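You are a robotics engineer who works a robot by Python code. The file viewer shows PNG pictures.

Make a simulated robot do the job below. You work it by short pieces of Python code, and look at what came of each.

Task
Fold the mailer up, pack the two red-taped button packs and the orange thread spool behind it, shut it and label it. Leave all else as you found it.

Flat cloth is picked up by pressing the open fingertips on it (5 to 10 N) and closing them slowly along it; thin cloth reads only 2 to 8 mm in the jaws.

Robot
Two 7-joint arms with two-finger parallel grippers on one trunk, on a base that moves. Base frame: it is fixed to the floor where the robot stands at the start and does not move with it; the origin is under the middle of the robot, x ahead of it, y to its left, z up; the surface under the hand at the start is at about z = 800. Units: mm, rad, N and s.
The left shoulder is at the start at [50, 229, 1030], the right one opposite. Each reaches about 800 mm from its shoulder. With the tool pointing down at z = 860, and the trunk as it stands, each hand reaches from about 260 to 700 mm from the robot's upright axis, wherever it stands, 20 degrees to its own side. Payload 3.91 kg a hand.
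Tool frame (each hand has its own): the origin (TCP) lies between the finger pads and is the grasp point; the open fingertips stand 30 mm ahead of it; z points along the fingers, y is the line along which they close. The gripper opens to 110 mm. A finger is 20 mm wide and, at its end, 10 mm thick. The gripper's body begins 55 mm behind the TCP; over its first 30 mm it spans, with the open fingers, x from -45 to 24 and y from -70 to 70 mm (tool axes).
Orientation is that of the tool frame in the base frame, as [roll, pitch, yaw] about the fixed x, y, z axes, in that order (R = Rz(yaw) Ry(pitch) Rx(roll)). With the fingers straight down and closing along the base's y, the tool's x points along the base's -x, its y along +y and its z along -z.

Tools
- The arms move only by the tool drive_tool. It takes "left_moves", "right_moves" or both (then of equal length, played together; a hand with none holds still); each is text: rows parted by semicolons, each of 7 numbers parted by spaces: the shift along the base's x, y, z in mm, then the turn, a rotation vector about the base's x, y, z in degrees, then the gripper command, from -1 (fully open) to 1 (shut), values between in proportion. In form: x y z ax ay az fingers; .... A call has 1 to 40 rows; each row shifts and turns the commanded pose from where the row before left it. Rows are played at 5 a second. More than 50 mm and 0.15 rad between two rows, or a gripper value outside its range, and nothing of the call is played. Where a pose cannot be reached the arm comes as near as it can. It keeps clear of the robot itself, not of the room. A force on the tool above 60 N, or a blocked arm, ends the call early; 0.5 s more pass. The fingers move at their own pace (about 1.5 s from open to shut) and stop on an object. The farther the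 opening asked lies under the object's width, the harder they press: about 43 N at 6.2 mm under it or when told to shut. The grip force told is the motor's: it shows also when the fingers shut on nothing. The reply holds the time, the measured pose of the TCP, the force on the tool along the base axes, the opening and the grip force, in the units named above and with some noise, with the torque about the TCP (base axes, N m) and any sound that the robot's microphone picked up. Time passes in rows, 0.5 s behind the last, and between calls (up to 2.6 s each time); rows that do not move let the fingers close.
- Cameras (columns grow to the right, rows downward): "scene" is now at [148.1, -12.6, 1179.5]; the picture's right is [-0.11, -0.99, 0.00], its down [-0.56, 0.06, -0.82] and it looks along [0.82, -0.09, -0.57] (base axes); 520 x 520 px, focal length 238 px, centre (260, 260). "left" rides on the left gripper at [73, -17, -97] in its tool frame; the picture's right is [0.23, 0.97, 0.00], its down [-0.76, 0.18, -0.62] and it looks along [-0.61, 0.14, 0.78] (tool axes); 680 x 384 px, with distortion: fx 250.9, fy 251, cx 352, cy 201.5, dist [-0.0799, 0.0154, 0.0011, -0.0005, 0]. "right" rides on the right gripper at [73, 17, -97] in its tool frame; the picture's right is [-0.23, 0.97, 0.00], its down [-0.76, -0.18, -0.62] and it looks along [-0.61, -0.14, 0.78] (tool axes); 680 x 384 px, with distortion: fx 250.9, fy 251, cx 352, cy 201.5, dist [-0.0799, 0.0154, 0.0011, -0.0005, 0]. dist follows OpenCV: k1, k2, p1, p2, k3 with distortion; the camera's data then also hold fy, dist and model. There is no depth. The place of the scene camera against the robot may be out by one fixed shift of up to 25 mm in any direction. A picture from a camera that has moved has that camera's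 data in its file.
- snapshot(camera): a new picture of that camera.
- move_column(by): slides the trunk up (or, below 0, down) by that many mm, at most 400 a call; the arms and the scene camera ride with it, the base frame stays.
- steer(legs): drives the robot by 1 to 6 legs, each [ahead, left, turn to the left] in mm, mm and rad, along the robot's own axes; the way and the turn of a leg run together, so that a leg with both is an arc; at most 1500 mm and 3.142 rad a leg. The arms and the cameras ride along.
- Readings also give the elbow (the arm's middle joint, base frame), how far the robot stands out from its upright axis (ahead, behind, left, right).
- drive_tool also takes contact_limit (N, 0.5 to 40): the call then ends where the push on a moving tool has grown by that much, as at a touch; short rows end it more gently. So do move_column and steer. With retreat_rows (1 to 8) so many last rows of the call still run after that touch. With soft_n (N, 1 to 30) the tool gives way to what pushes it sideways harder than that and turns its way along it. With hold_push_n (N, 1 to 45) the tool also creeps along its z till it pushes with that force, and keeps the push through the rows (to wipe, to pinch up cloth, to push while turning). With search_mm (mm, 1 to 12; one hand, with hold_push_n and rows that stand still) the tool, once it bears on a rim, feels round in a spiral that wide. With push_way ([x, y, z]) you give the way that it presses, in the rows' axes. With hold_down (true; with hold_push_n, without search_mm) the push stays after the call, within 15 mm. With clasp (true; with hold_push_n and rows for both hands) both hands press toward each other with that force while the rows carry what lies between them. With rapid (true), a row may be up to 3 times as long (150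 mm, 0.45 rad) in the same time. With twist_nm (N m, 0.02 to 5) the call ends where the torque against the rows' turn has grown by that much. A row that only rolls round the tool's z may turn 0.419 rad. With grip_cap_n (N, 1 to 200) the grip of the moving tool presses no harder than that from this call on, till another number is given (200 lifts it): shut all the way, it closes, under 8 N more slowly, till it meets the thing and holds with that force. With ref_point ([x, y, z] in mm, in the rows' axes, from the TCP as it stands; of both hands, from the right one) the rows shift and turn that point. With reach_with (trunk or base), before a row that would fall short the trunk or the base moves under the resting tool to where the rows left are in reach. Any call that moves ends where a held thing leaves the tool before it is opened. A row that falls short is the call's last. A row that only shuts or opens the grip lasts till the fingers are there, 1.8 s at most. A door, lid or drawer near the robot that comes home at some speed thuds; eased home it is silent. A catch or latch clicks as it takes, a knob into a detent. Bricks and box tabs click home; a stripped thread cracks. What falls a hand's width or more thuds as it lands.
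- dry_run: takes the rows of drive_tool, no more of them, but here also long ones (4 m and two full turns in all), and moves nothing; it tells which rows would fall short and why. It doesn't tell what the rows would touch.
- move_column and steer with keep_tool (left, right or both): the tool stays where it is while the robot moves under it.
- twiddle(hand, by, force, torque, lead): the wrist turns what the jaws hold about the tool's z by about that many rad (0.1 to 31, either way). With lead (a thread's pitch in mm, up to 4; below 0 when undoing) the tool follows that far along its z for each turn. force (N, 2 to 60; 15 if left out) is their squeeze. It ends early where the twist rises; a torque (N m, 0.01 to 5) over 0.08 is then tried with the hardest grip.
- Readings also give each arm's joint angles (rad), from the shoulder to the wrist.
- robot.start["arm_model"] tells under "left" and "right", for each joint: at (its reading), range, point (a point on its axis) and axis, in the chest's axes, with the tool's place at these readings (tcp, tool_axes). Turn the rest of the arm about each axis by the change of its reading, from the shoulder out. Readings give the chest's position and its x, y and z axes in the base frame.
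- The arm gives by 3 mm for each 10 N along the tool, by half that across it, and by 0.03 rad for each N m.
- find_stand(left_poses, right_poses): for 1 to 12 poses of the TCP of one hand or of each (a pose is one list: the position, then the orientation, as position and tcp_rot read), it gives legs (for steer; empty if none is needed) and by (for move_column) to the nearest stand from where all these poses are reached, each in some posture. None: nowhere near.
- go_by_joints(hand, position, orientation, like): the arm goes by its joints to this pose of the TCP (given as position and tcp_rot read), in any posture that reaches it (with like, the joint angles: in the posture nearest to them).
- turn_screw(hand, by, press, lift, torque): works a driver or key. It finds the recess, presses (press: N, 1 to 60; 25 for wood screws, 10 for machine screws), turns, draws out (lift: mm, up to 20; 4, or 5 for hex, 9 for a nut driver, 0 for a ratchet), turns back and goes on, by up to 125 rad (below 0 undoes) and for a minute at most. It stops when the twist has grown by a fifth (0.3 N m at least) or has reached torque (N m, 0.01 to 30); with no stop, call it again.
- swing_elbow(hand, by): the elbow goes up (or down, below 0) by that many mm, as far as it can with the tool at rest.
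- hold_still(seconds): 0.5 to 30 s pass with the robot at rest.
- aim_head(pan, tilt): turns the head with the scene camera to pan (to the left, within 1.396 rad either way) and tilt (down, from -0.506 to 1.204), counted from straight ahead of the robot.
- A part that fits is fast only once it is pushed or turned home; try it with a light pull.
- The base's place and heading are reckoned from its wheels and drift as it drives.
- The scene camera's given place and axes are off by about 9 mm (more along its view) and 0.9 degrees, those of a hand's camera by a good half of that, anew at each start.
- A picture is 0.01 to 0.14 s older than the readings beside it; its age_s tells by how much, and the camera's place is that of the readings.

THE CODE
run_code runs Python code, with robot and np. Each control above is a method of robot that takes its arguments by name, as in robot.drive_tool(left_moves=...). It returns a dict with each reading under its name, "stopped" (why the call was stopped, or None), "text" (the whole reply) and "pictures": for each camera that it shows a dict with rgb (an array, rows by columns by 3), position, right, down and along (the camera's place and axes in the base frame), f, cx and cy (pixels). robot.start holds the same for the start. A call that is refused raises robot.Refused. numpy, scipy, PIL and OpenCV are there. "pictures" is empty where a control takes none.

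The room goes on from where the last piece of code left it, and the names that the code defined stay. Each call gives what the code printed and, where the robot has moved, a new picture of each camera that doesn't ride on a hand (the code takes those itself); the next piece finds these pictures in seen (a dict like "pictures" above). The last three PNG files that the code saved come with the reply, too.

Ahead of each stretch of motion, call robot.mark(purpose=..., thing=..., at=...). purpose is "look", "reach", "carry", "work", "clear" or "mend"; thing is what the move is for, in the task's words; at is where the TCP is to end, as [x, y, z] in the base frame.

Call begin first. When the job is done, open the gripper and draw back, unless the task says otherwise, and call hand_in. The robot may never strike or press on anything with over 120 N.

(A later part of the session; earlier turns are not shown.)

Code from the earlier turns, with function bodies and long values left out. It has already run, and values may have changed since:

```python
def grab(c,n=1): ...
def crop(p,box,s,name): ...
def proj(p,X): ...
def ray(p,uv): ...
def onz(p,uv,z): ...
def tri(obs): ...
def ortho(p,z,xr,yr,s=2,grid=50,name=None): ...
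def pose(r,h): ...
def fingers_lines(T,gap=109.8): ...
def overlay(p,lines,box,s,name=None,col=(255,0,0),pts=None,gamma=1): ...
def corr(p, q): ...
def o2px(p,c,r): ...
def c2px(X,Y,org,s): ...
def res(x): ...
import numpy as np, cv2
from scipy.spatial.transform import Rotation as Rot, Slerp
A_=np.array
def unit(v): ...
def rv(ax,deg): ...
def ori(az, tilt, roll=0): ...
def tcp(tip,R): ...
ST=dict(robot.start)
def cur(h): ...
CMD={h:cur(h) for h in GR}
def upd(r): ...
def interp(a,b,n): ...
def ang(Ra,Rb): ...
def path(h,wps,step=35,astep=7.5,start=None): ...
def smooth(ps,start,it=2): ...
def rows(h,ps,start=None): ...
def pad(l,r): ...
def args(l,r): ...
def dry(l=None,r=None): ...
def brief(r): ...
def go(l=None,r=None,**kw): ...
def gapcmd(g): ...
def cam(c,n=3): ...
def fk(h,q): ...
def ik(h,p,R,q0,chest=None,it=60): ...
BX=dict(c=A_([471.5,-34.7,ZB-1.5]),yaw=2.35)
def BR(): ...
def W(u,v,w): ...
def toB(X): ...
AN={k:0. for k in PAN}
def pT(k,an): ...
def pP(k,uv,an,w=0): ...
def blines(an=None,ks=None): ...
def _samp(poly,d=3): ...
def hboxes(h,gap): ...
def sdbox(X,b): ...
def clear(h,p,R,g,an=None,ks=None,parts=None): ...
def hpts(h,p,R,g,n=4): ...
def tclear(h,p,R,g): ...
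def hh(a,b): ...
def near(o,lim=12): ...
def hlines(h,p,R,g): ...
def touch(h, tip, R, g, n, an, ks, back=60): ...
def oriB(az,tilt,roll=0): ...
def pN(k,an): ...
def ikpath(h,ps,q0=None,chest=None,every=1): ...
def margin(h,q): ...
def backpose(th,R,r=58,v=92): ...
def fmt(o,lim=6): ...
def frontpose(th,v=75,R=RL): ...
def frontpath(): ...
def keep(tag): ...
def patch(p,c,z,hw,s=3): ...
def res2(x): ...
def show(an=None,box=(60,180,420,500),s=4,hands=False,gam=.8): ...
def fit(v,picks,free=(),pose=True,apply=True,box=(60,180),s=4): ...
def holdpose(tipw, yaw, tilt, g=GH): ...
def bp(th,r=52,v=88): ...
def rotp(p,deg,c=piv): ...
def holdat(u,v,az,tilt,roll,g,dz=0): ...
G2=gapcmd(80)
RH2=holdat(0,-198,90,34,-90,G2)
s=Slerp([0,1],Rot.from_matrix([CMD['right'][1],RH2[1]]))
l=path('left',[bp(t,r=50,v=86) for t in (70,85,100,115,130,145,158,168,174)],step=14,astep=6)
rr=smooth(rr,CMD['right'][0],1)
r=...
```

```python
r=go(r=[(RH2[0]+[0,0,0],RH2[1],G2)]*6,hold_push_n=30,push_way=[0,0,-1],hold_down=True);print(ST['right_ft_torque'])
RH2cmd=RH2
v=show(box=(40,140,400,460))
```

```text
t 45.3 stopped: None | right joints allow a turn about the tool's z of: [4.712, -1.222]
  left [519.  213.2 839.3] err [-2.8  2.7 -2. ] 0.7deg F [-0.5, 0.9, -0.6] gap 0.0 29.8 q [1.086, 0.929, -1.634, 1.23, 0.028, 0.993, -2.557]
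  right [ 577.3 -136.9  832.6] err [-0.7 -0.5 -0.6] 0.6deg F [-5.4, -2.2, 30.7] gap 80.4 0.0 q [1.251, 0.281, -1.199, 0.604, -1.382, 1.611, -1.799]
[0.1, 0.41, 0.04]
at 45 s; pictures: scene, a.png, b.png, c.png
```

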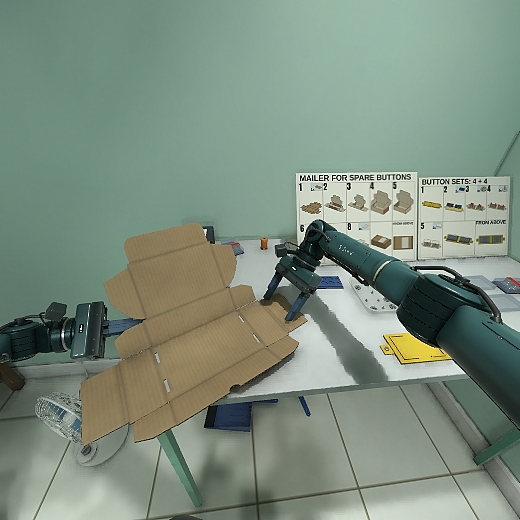

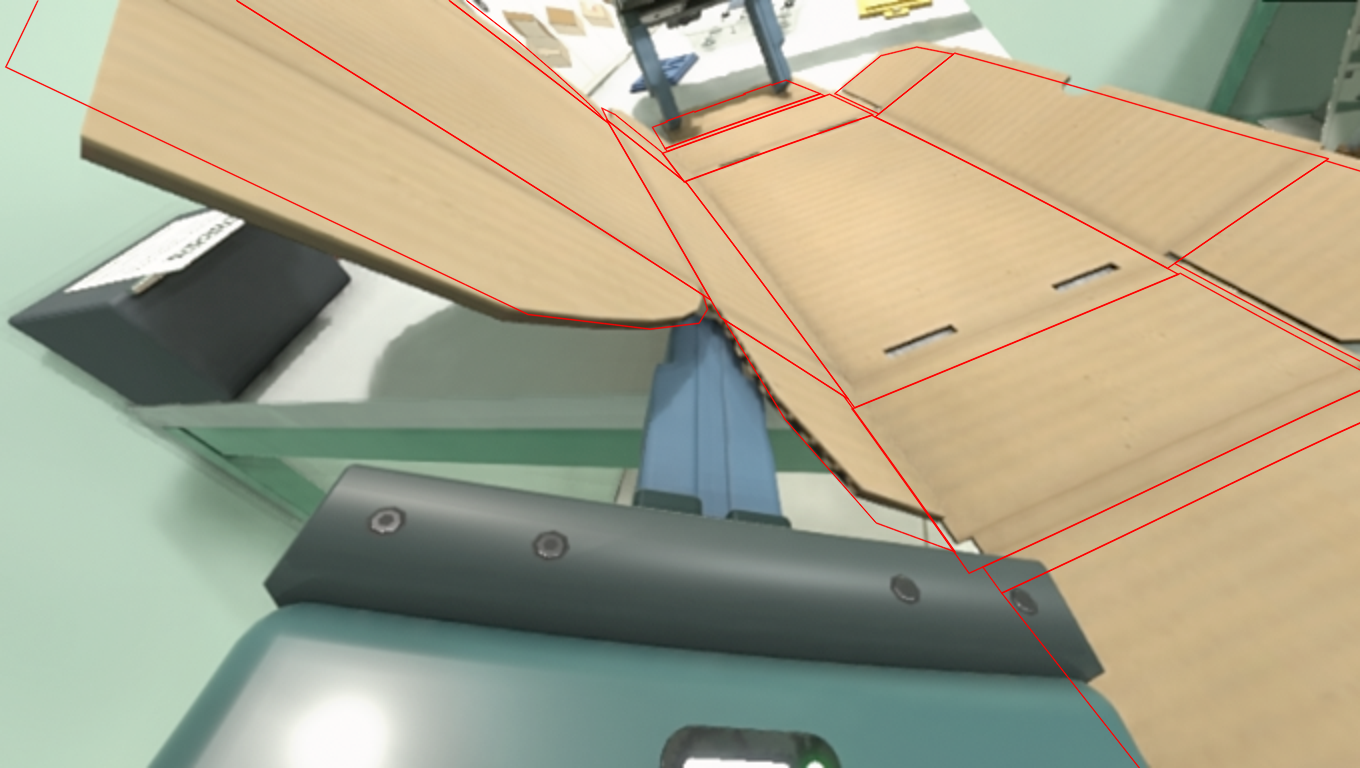

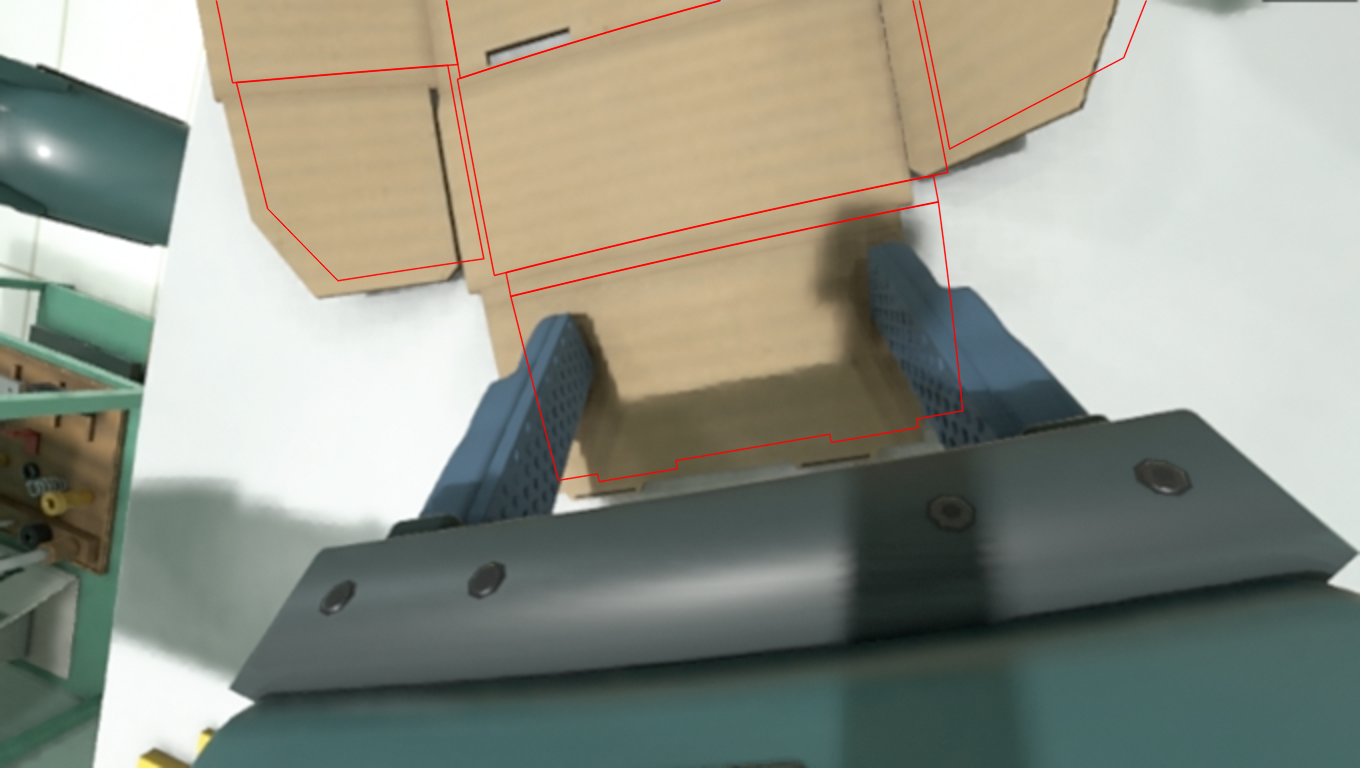

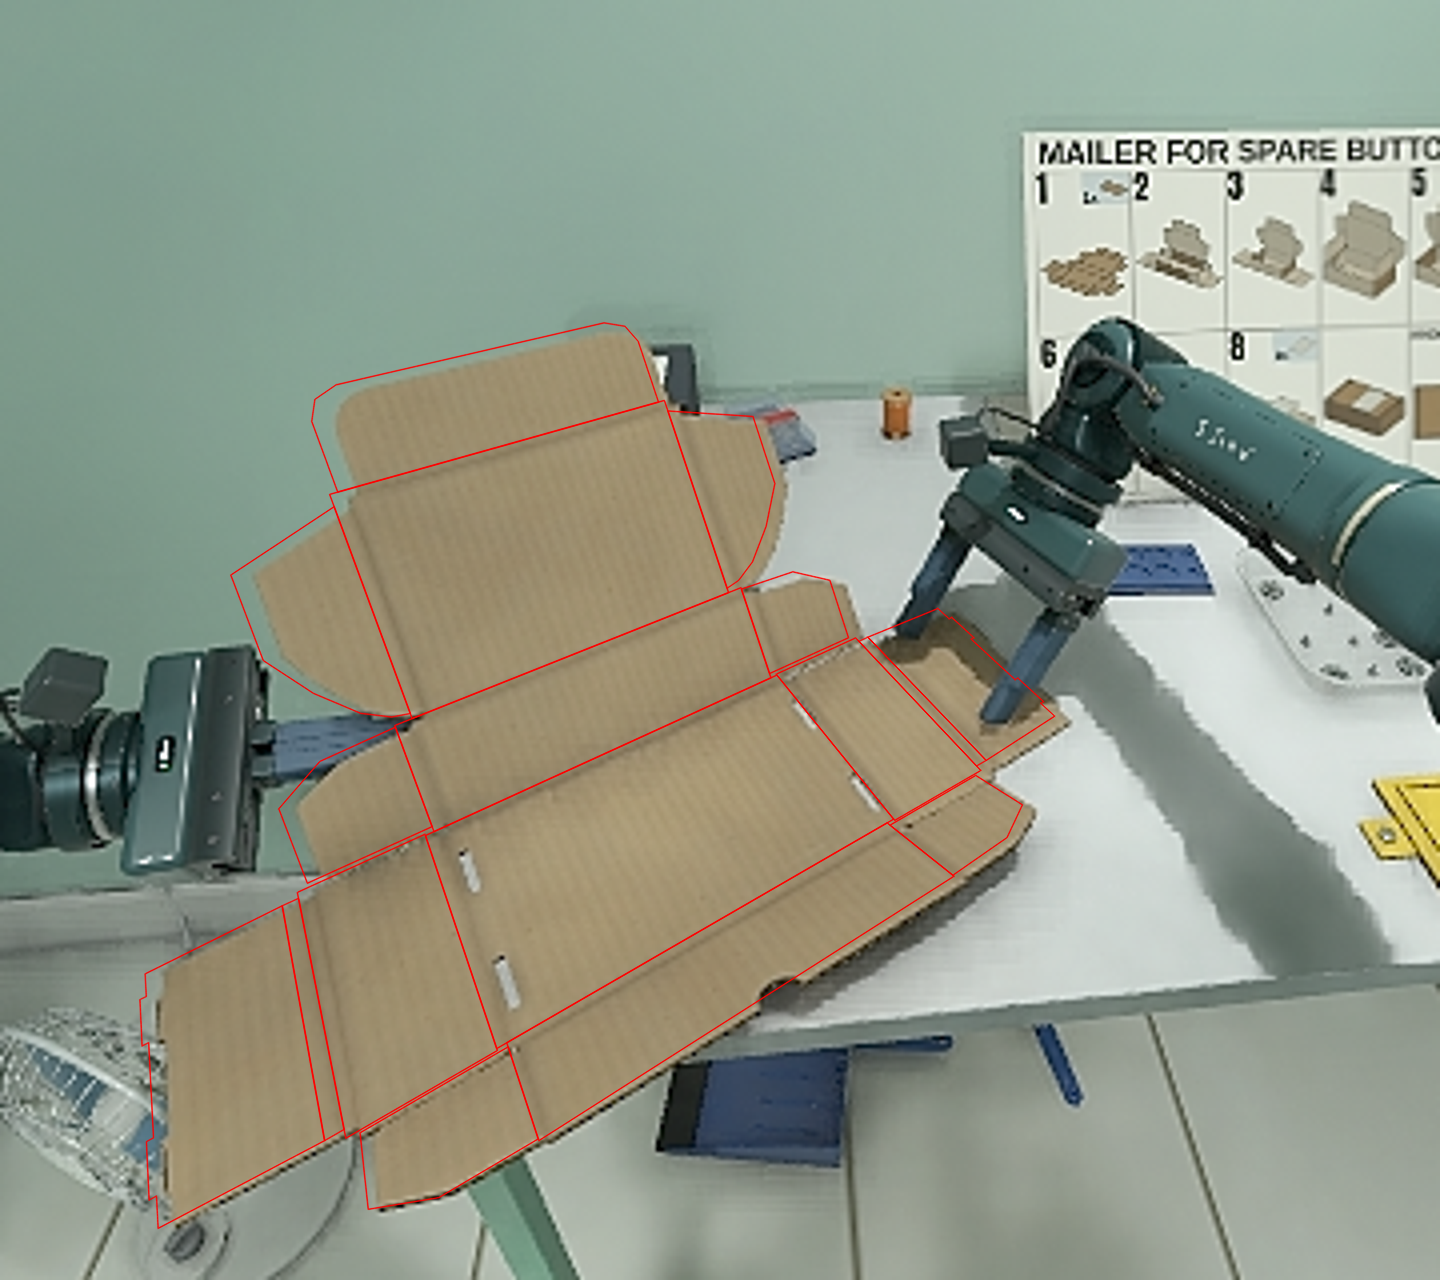

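```python
fit(v,[('S','base',(35,101.3),(469,871)),('S','base',(-35,101.3),(508,982)),('S','base',(-35,-101.3),(866,793)),('S','base',(35,-101.3),(805,715)),('S','inR',(-61,-238.3),(1071,720)),('S','wingL',(233,150.4),(254,576)),('L','wingL',(233,150.4),(82,147)),('L','base',(35,101.3),(921,340)),('L','base',(-35,101.3),(1085,276)),('R','inR',(-61,-238.3),(574,497)),('R','base',(-35,-101.3),(528,47))],free=['back'],box=(40,140))
for s_ in(1,-1): print(toB(cur('right')[0]+cur('right')[1]@[-9,s_*45,30]))
CMD['left']=(CMD['left'][0],CMD['left'][1])
l=path('left',[bp(t,r=50,v=86) for t in (70,85,100,115,130,142,152)],step=14,astep=6);t=dry(l);assert 'every row' in t
print([min(x[0] for x in clear('right',*cur('right'),G2,{'back':th},ks=['beR','lid','tuck','wingR']).values()) for th in (90,110,130,150,175)])
robot.mark(purpose='work',thing='mailer back wall',at=l[-1][0].tolist())
r=go(l+[l[-1]]*2);print(A_(r['left_ft_force'])@BR())
v=show({'back':152},box=(40,180,400,500))
```

```text
fit [475.08   45.8    27.464  52.123] res [  0.   -1.3  -0.5  -1.8  -1.4  -1.9  -1.1  -1.6  -1.1  -0.2  -1.2  -1.6   4.2   0.1   0.    1.6   0.2   1.6 -18.7   0.9   2.8  -3.4]
[  51.3   -198.924    1.318]
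[ -38.689 -200.322    1.274]
every row is in reach
[np.float64(18.1), np.float64(15.9), np.float64(14.9), np.float64(15.0), np.float64(18.0)]
t 48.4 stopped: None | left joints allow a turn about the tool's z of: [2.094, -6.283]
  left [448.4 160.3 856.9] err [-0.5  4.8  2.4] 1.3deg F [4.9, 4.5, 4.9] gap 0.0 30.0 q [1.899, 0.97, -2.487, 2.025, -0.496, 0.021, -1.768]
  right [ 577.4 -136.7  832.7] err [0.1 0.2 0.1] 1.5deg F [-3.8, -3.1, 30.0] gap 81.0 0.5 q [1.258, 0.267, -1.204, 0.579, -1.386, 1.625, -1.831]
[6.423 1.733 4.9  ]
at 48 s; pictures: scene, a.png, b.png, c.png
```

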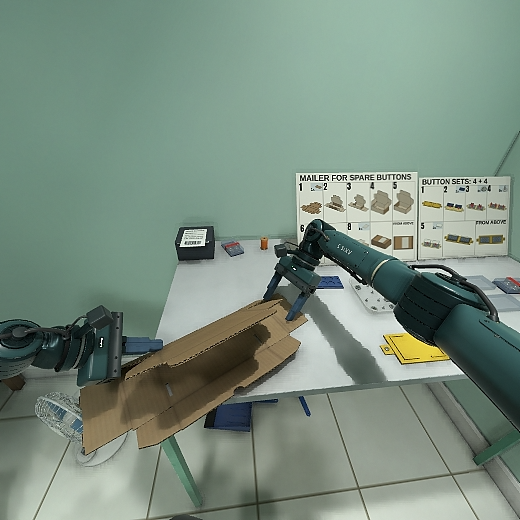

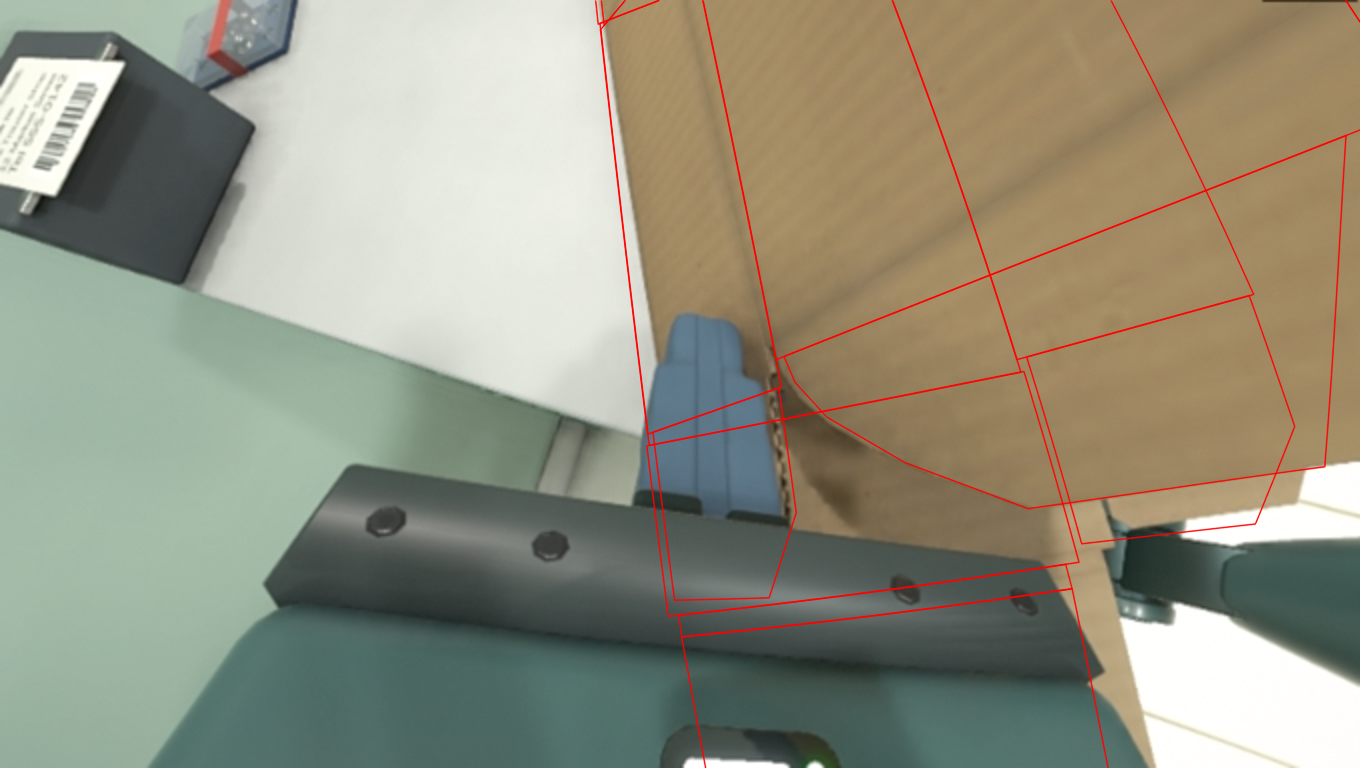

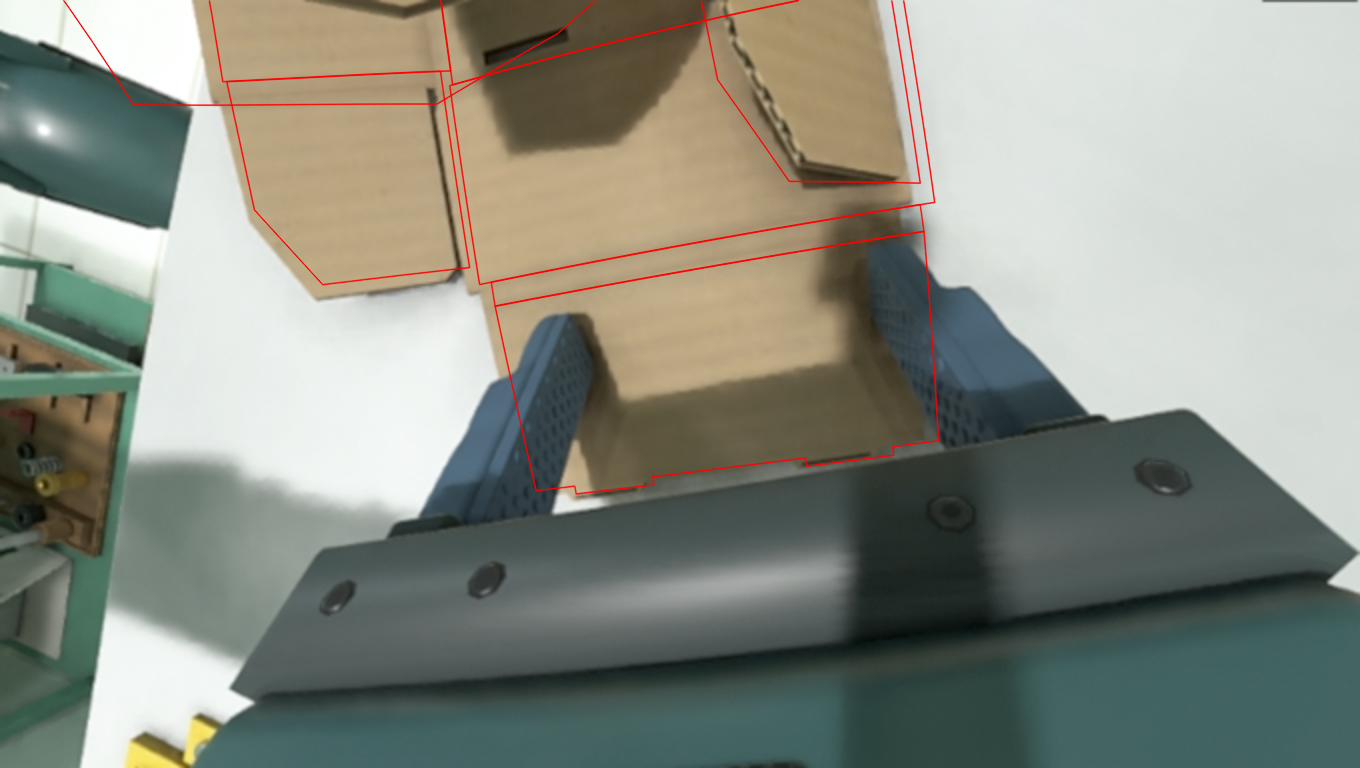

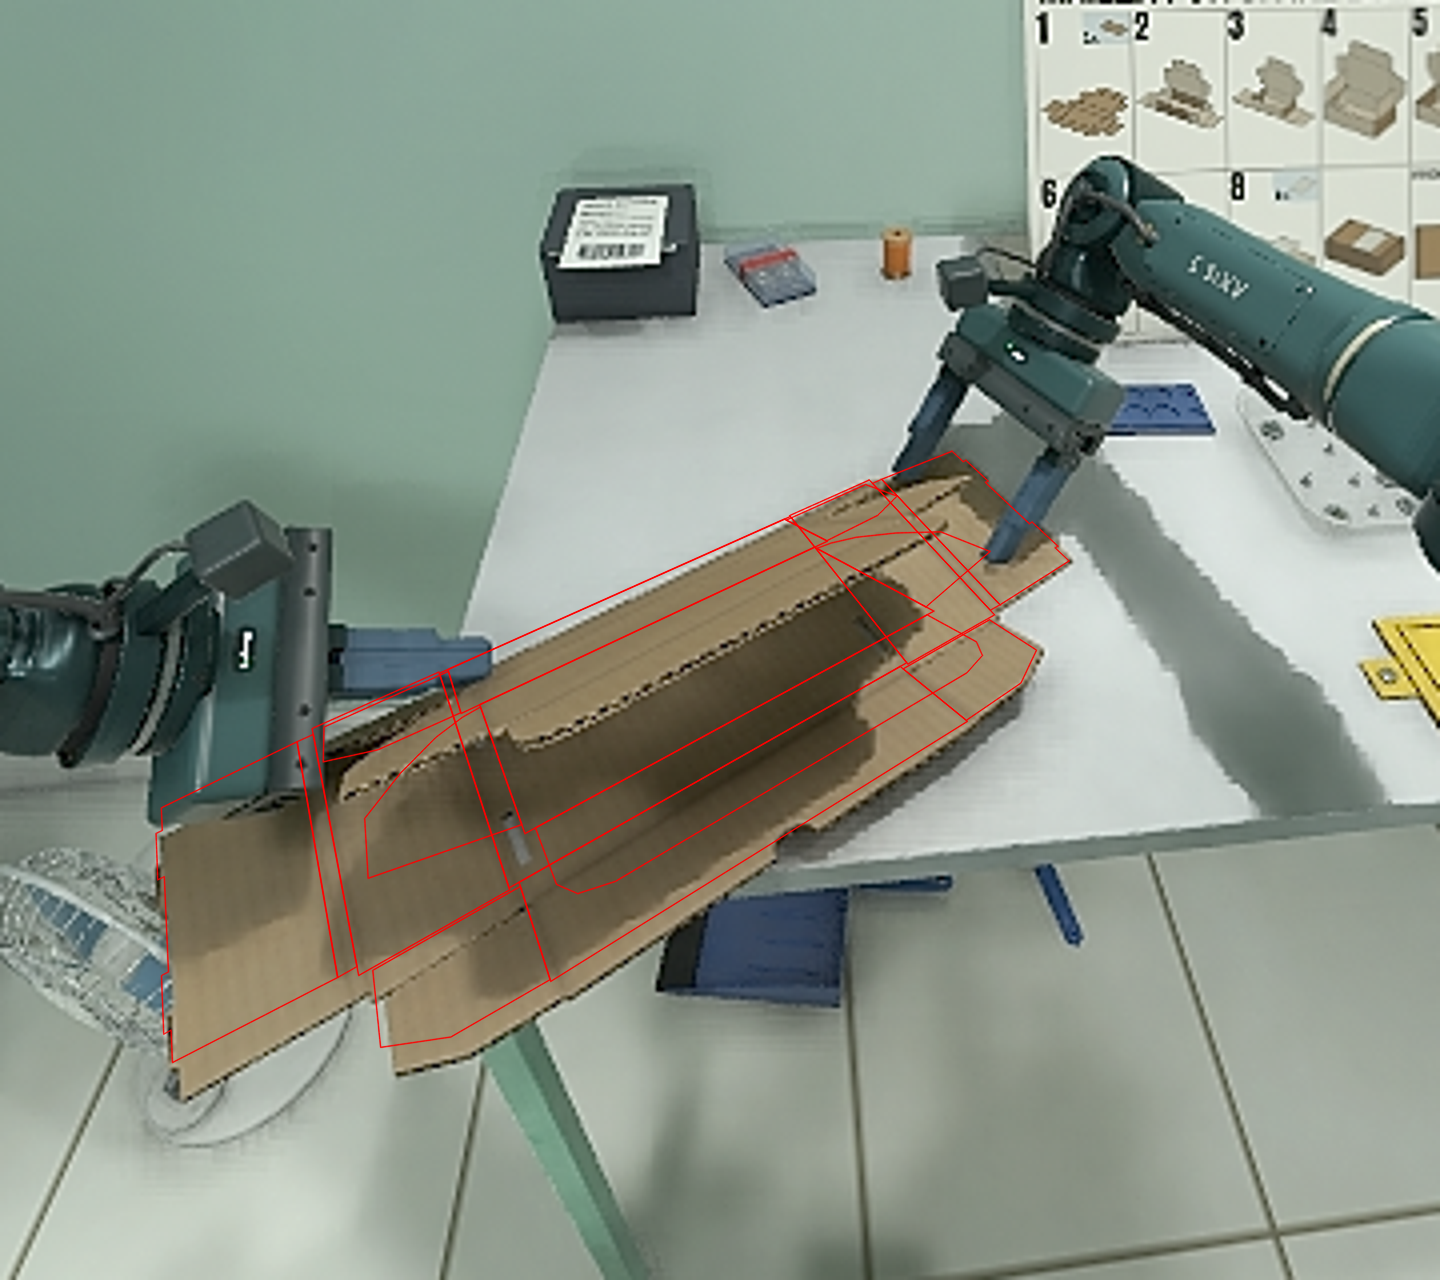

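```python
AN['back']=135
fit(v,[('S','base',(-35,101.3),(516,840)),('S','inL',(-61,238.3),(185,1098)),('S','feL',(-112,167),(397,1075)),('S','feR',(-112,-167),(1043,652)),('S','inR',(-61,-238.3),(1071,560)),('S','wingL',(233,150.4),(341,800)),('S','lid',(259.2,96.3),(508,735)),('S','wingR',(233,-150.4),(969,482)),('R','base',(-35,-101.3),(526,47)),('R','beR',(112,-167),(803,163)),('R','feR',(-112,-167),(318,298))],free=['back','lid','front'],box=(40,180))
for i in range(4):
    r=upd(robot.hold_still(seconds=2));print(r['time_s'],A_(r['left_ft_force'])@BR(),r['left_position'])
print(toB(cur('left')[0]+30*cur('left')[1][:,2]),fmt(clear('left',*cur('left'),1)))
v=show(box=(40,180,400,500))
```

```text
fit [468.179  41.7    29.207 137.14    0.426  19.837] res [ 0.5 -1.9 -2.  -0.3  0.3  0.7  1.  -0.4  0.6 -0.5  0.8  0.4 -3.9  0.1  1.7 -1.1  0.9 -4.5  0.  -0.1 -1.   0.7]
50.4 [5.936 0.577 3.5  ] [448.1, 160.1, 856.6]
52.4 [5.489 0.597 4.2  ] [447.9, 160.0, 856.5]
54.4 [5.133 1.599 3.5  ] [447.9, 160.0, 856.5]
56.4 [5.733 1.034 4.2  ] [447.9, 160.5, 856.3]
[40.812 89.937 36.356] {'back': (-1.6, 'tip+'), 'lid': (4.7, 'tip+'), 'beL': (0.7, 'tip+'), 'wingL': (5.8, 'fin+')}
at 56 s; pictures: scene, a.png, b.png, c.png
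```

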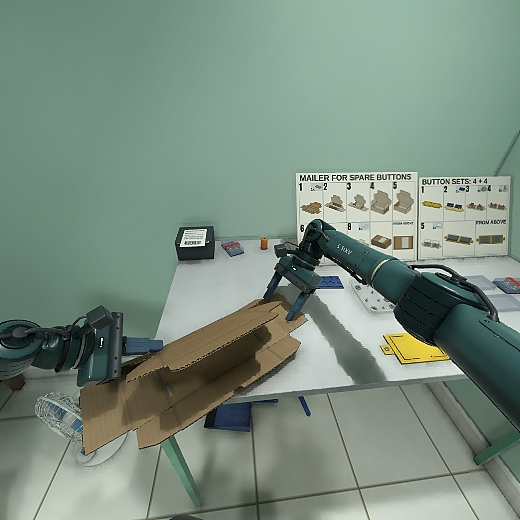

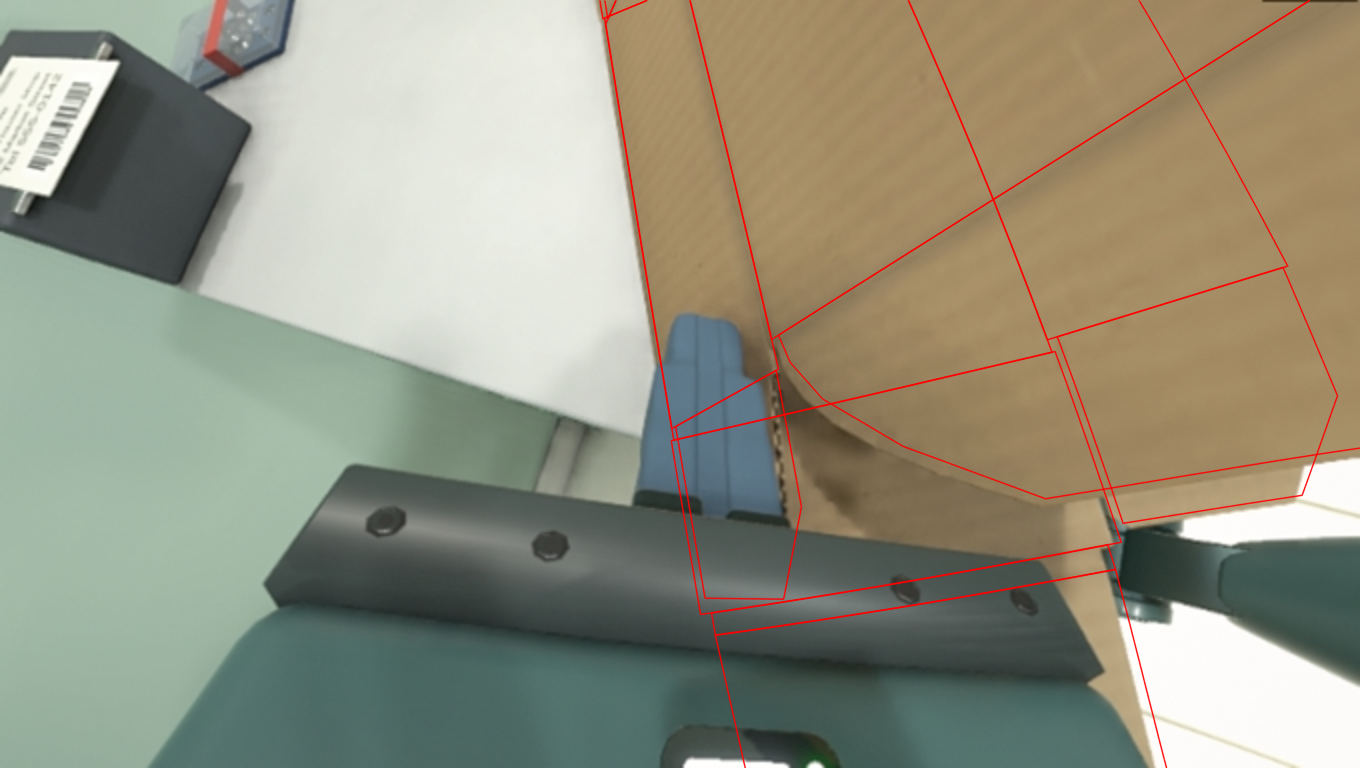

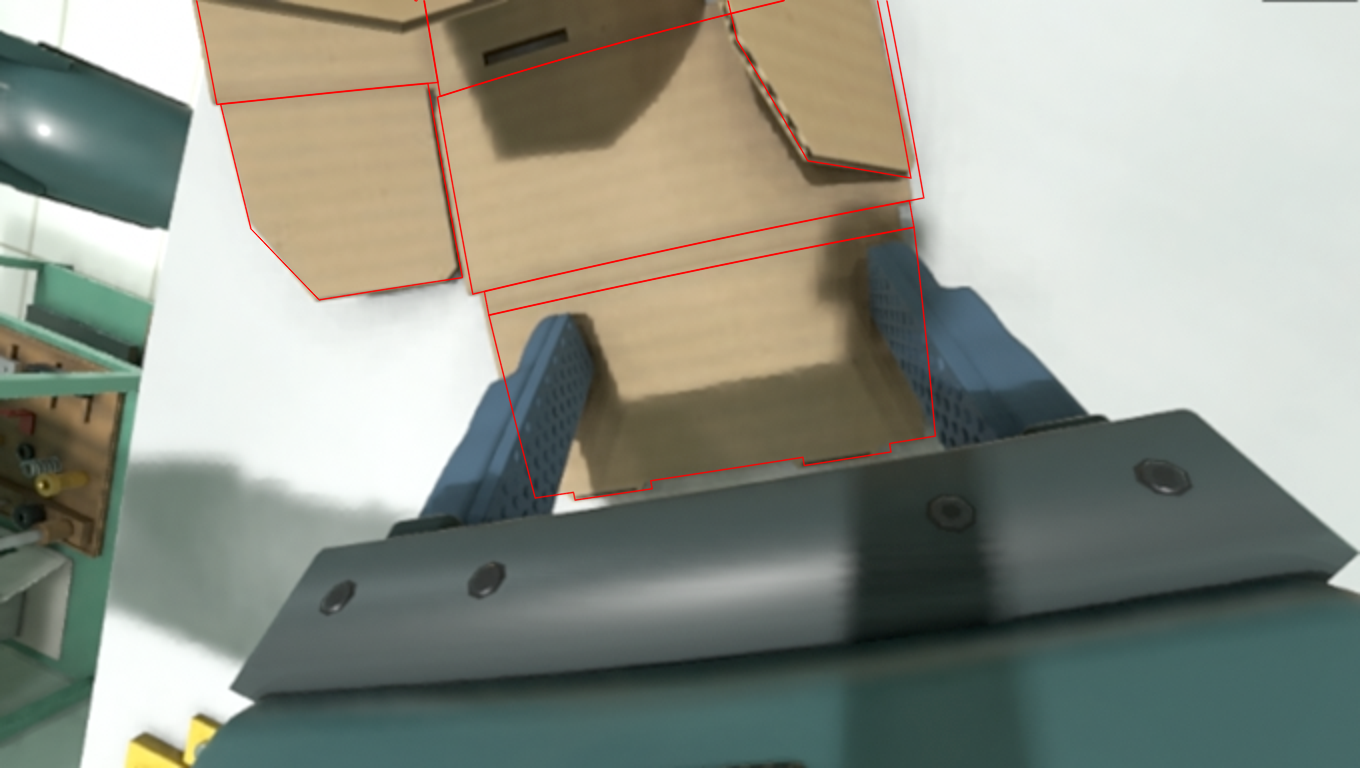

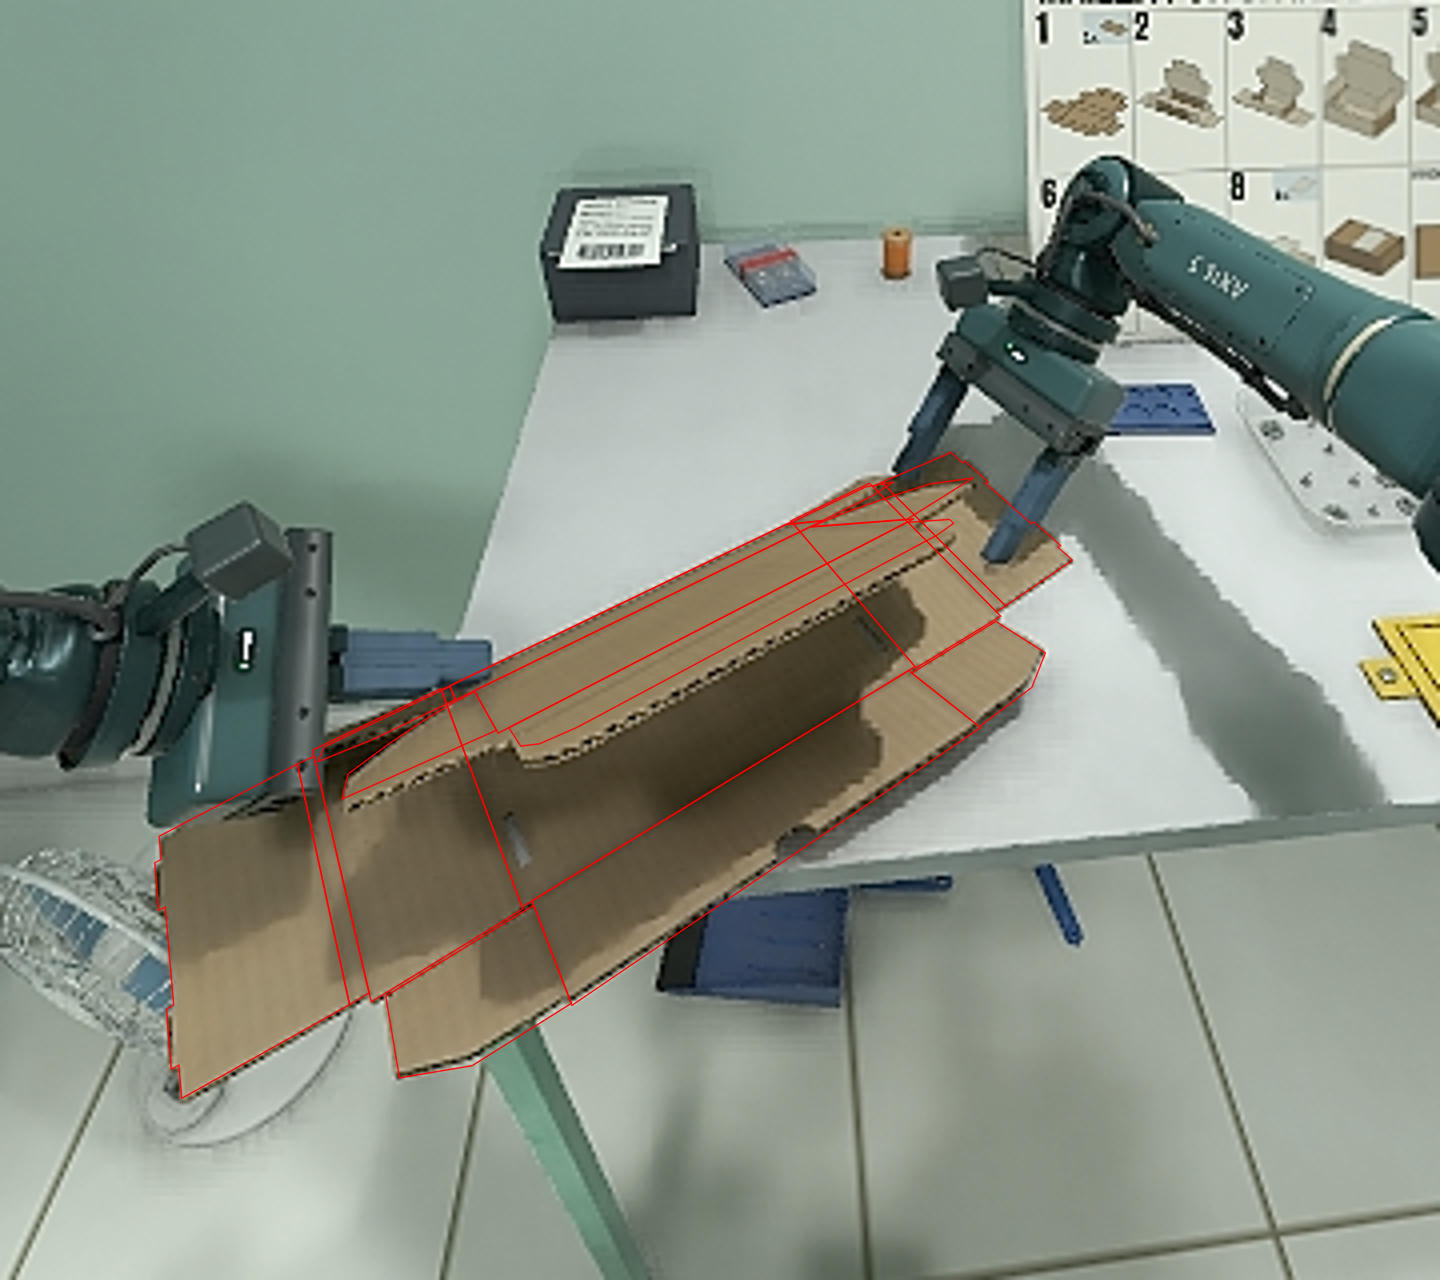

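```python
pc,Rc_=cur('left');off=CMD['left'][0]-pc;print(off)
O=W(66.8,0,0);axv=-BR()[:,1]
def arc(deg):
    c=pc+Rc_@[0,6,30];S=rv(axv,deg);return (pc+(O+S@(c-O))-c+off,CMD['left'][1],1)
l=[arc(d) for d in (5,10,15,20,25,29)]
print([np.round(toB(p[0]+30*p[1][:,2]),1) for p in l],fmt(clear('left',*l[-1],{'back':168}),10))
robot.mark(purpose='work',thing='mailer back wall',at=l[-1][0].tolist())
r=go(l,contact_limit=7);print(A_(r['left_ft_force'])@BR(),toB(cur('left')[0]+30*cur('left')[1][:,2]))
v=show({'back':165},box=(40,180,400,500))
```

```text
[ 1.003 -4.961 -1.76 ]
[array([36. , 85.3, 31.5]), array([33.4, 85.3, 28.4]), array([31.1, 85.3, 25.1]), array([29.1, 85.3, 21.7]), array([27.4, 85.3, 18. ]), array([26.3, 85.3, 15. ])] {'base': (2.8, 'tip+'), 'back': (-3.8, 'tip+'), 'lid': (7.1, 'tip+'), 'beL': (1.6, 'tip+')}
t 57.6 stopped: stopped in row 3 (left hand): the force on the tool changed by as much as was asked; the commanded pose now lies on the row's line, as far along as the tool got | left joints allow a turn about the tool's z of: [2.094, -6.283] / stopped in row 3 (left hand): the force on the tool changed by as much as was asked; the commanded pose now lies on the row's line, as far along as the tool got
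  left [447.8 160.5 856.7] err [ 9.8 11.1 21.5] 1.5deg F [3.5, 3.6, 1.3] gap 0.0 29.7 q [1.899, 0.972, -2.487, 2.028, -0.501, 0.017, -1.766]
  right [ 577.4 -136.7  832.7] err [0.1 0.2 0.1] 1.4deg F [-4.3, -3.7, 28.9] gap 81.0 1.0 q [1.26, 0.269, -1.204, 0.579, -1.386, 1.625, -1.831]
[4.812 1.434 1.3  ] [40.906 89.913 36.857]
at 58 s; pictures: scene, a.png, b.png, c.png
```

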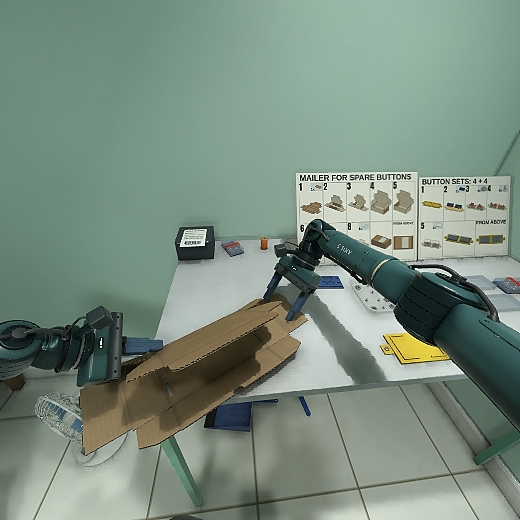

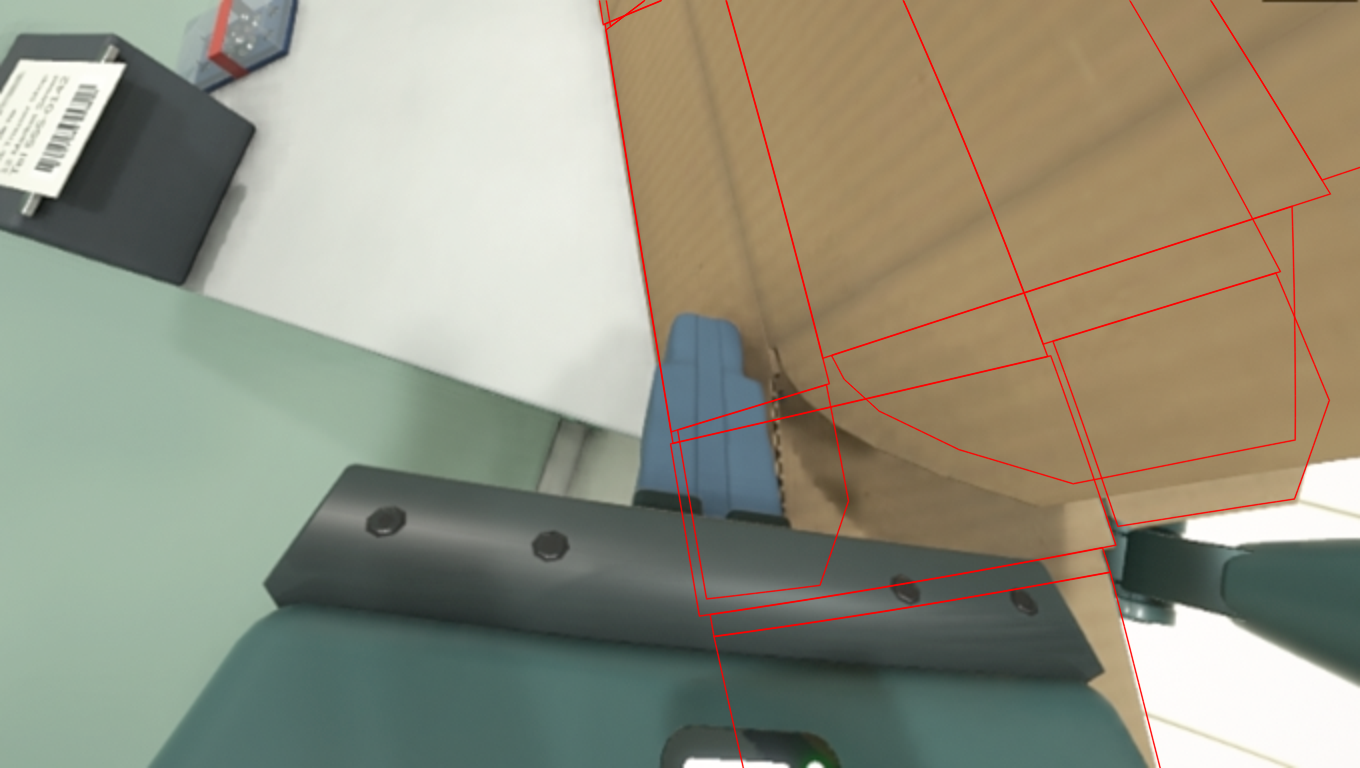

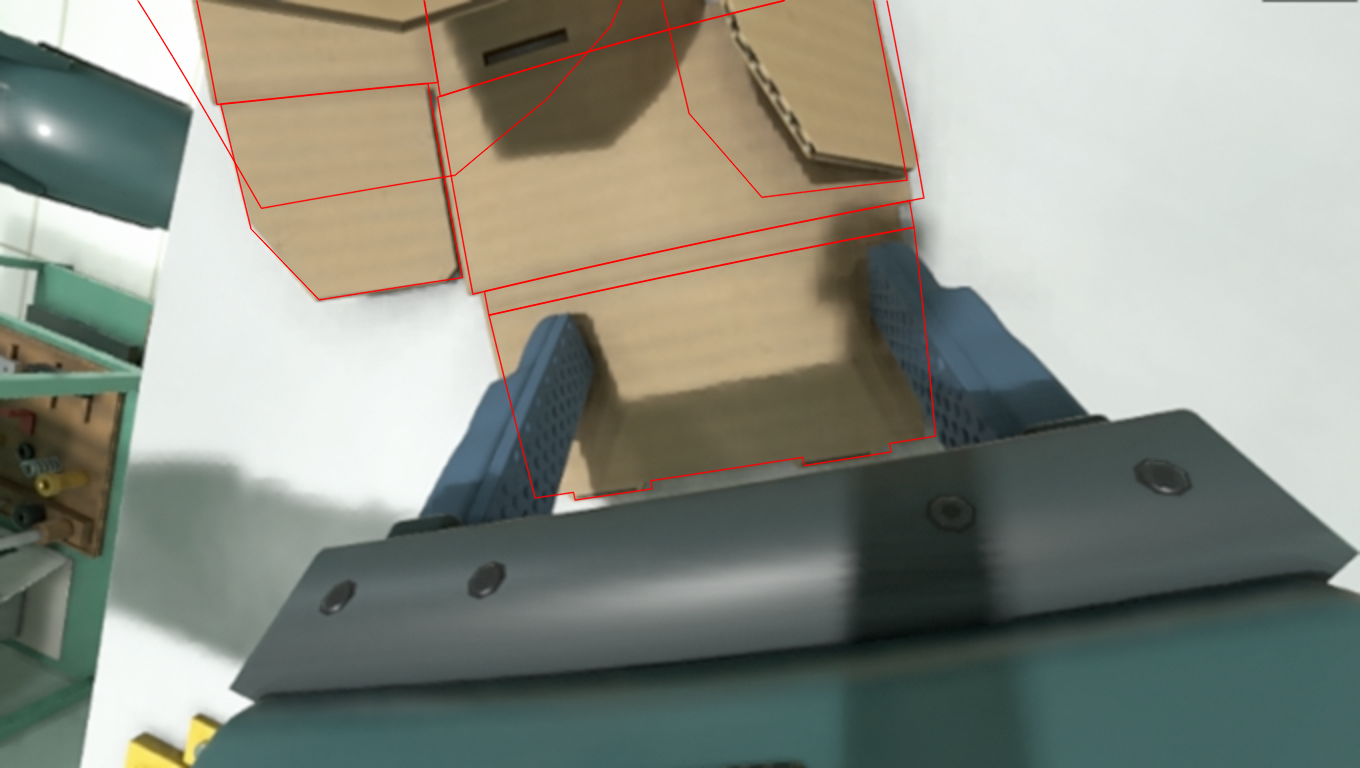

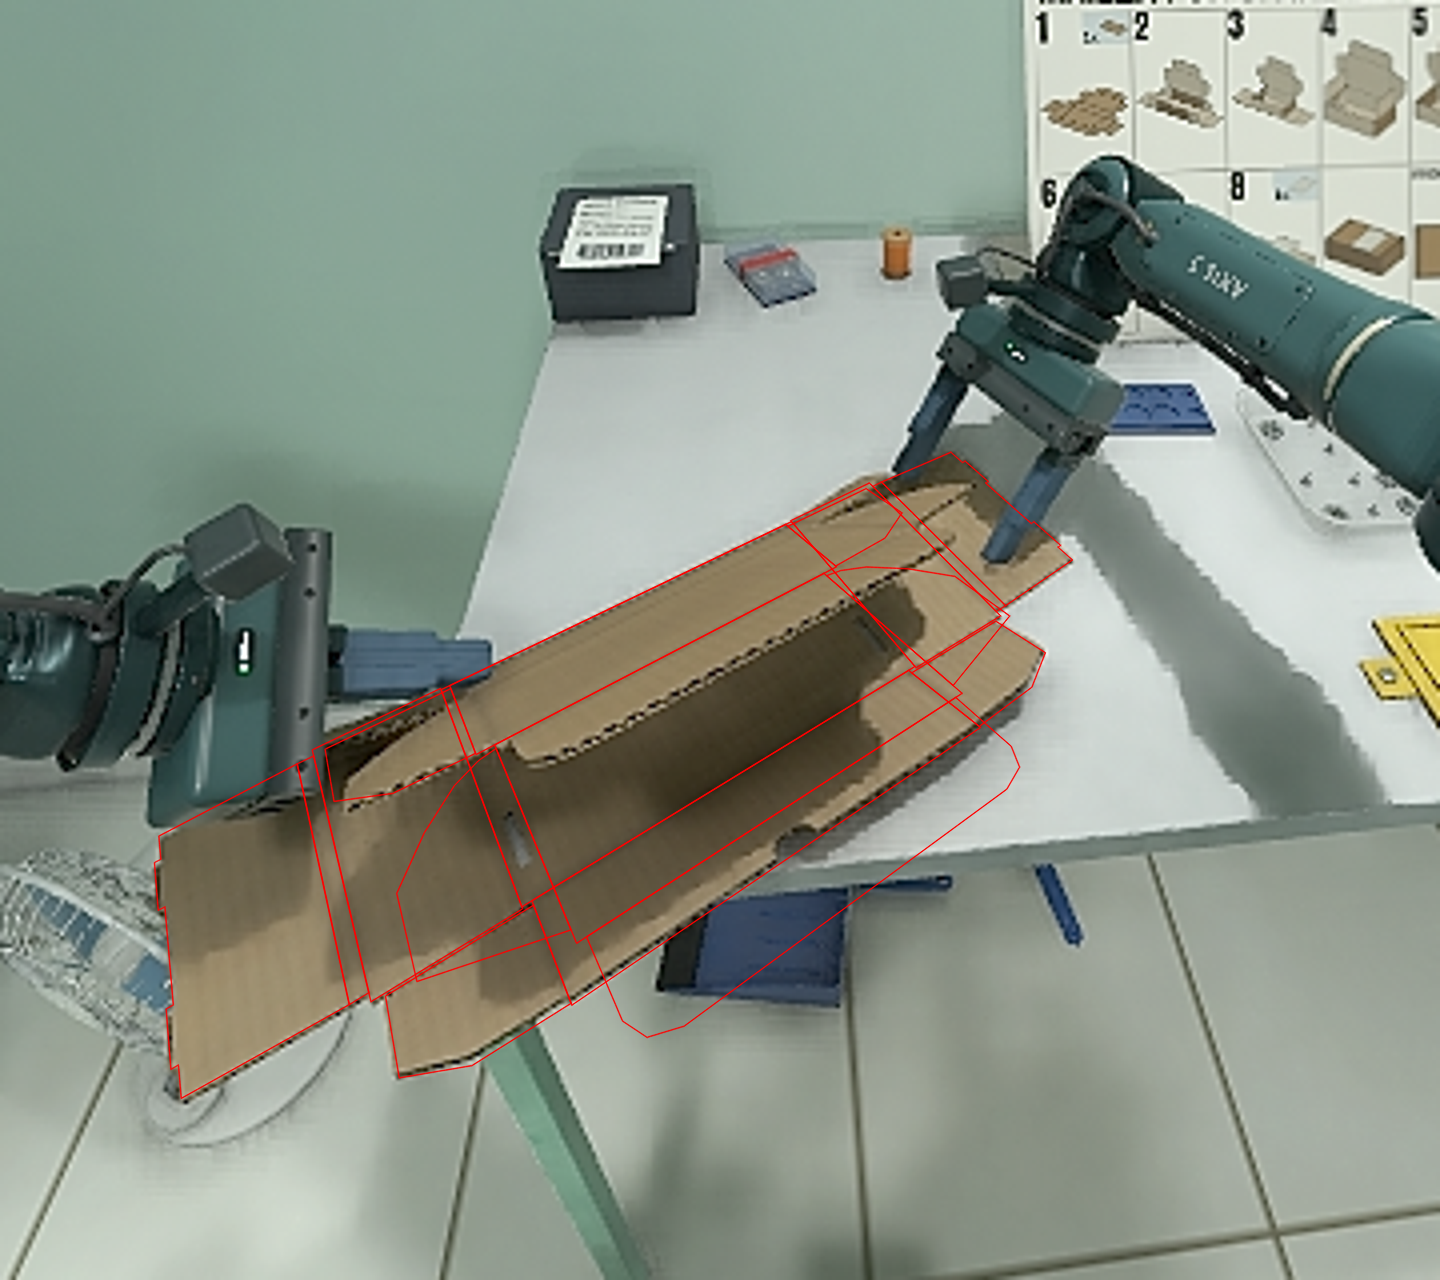

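```python
AN['lid']=0
SCH=dict(th=[56,90,120,140],az=[-102,-100,-92,-90],tilt=[72,66,60,54],roll=[60,58,56,56])
l=path('left',[bp(t,r=50,v=90) for t in (122,105,88,72,62)],step=14,astep=6);t=dry(l);assert 'every row' in t
print([fmt(clear('left',*bp(t,r=50,v=90),{'back':t}),3) for t in (122,105,88,72,62)])
robot.mark(purpose='clear',thing='mailer back wall',at=l[-1][0].tolist())
r=go(l+[l[-1]]*2);print(A_(r['left_ft_force'])@BR())
for th in (60,64,68,72): print(th,fmt(clear('left',*cur('left'),1,{'back':th})))
v=show({'back':72},box=(40,180,400,500))
```

```text
every row is in reach
[{'back': (0.0, 'tip+'), 'lid': (1.3, 'tip+'), 'beL': (2.2, 'fin+'), 'wingL': (1.5, 'fin+')}, {'back': (0.1, 'tip+'), 'lid': (2.2, 'tip+'), 'beL': (1.1, 'fin+')}, {'back': (1.1, 'tip+'), 'beL': (0.1, 'fin+')}, {'beL': (0.0, 'fin+')}, {'beL': (0.0, 'fin+')}]
t 59.8 stopped: None | left joints allow a turn about the tool's z of: [1.222, -5.76]
  left [507.2 195.9 845. ] err [-2.4 -3.9 -1.5] 0.9deg F [0.2, -0.5, -0.5] gap 0.0 30.4 q [1.208, 1.019, -1.721, 1.484, -0.141, 0.709, -2.224]
  right [ 577.5 -136.7  832.7] err [0.2 0.2 0.1] 1.3deg F [-3.6, -3.4, 28.4] gap 81.0 0.2 q [1.258, 0.269, -1.203, 0.579, -1.386, 1.623, -1.827]
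[-0.069 -0.534 -0.5  ]
60 {'back': (-0.8, 'tip+'), 'beL': (-3.7, 'fin+')}
64 {'back': (2.5, 'tip+'), 'beL': (-0.8, 'fin+')}
68 {'back': (5.6, 'tip+'), 'beL': (2.6, 'fin+'), 'wingL': (3.7, 'cam')}
72 {'wingL': (4.7, 'cam')}
at 60 s; pictures: scene, a.png, b.png, c.png
```

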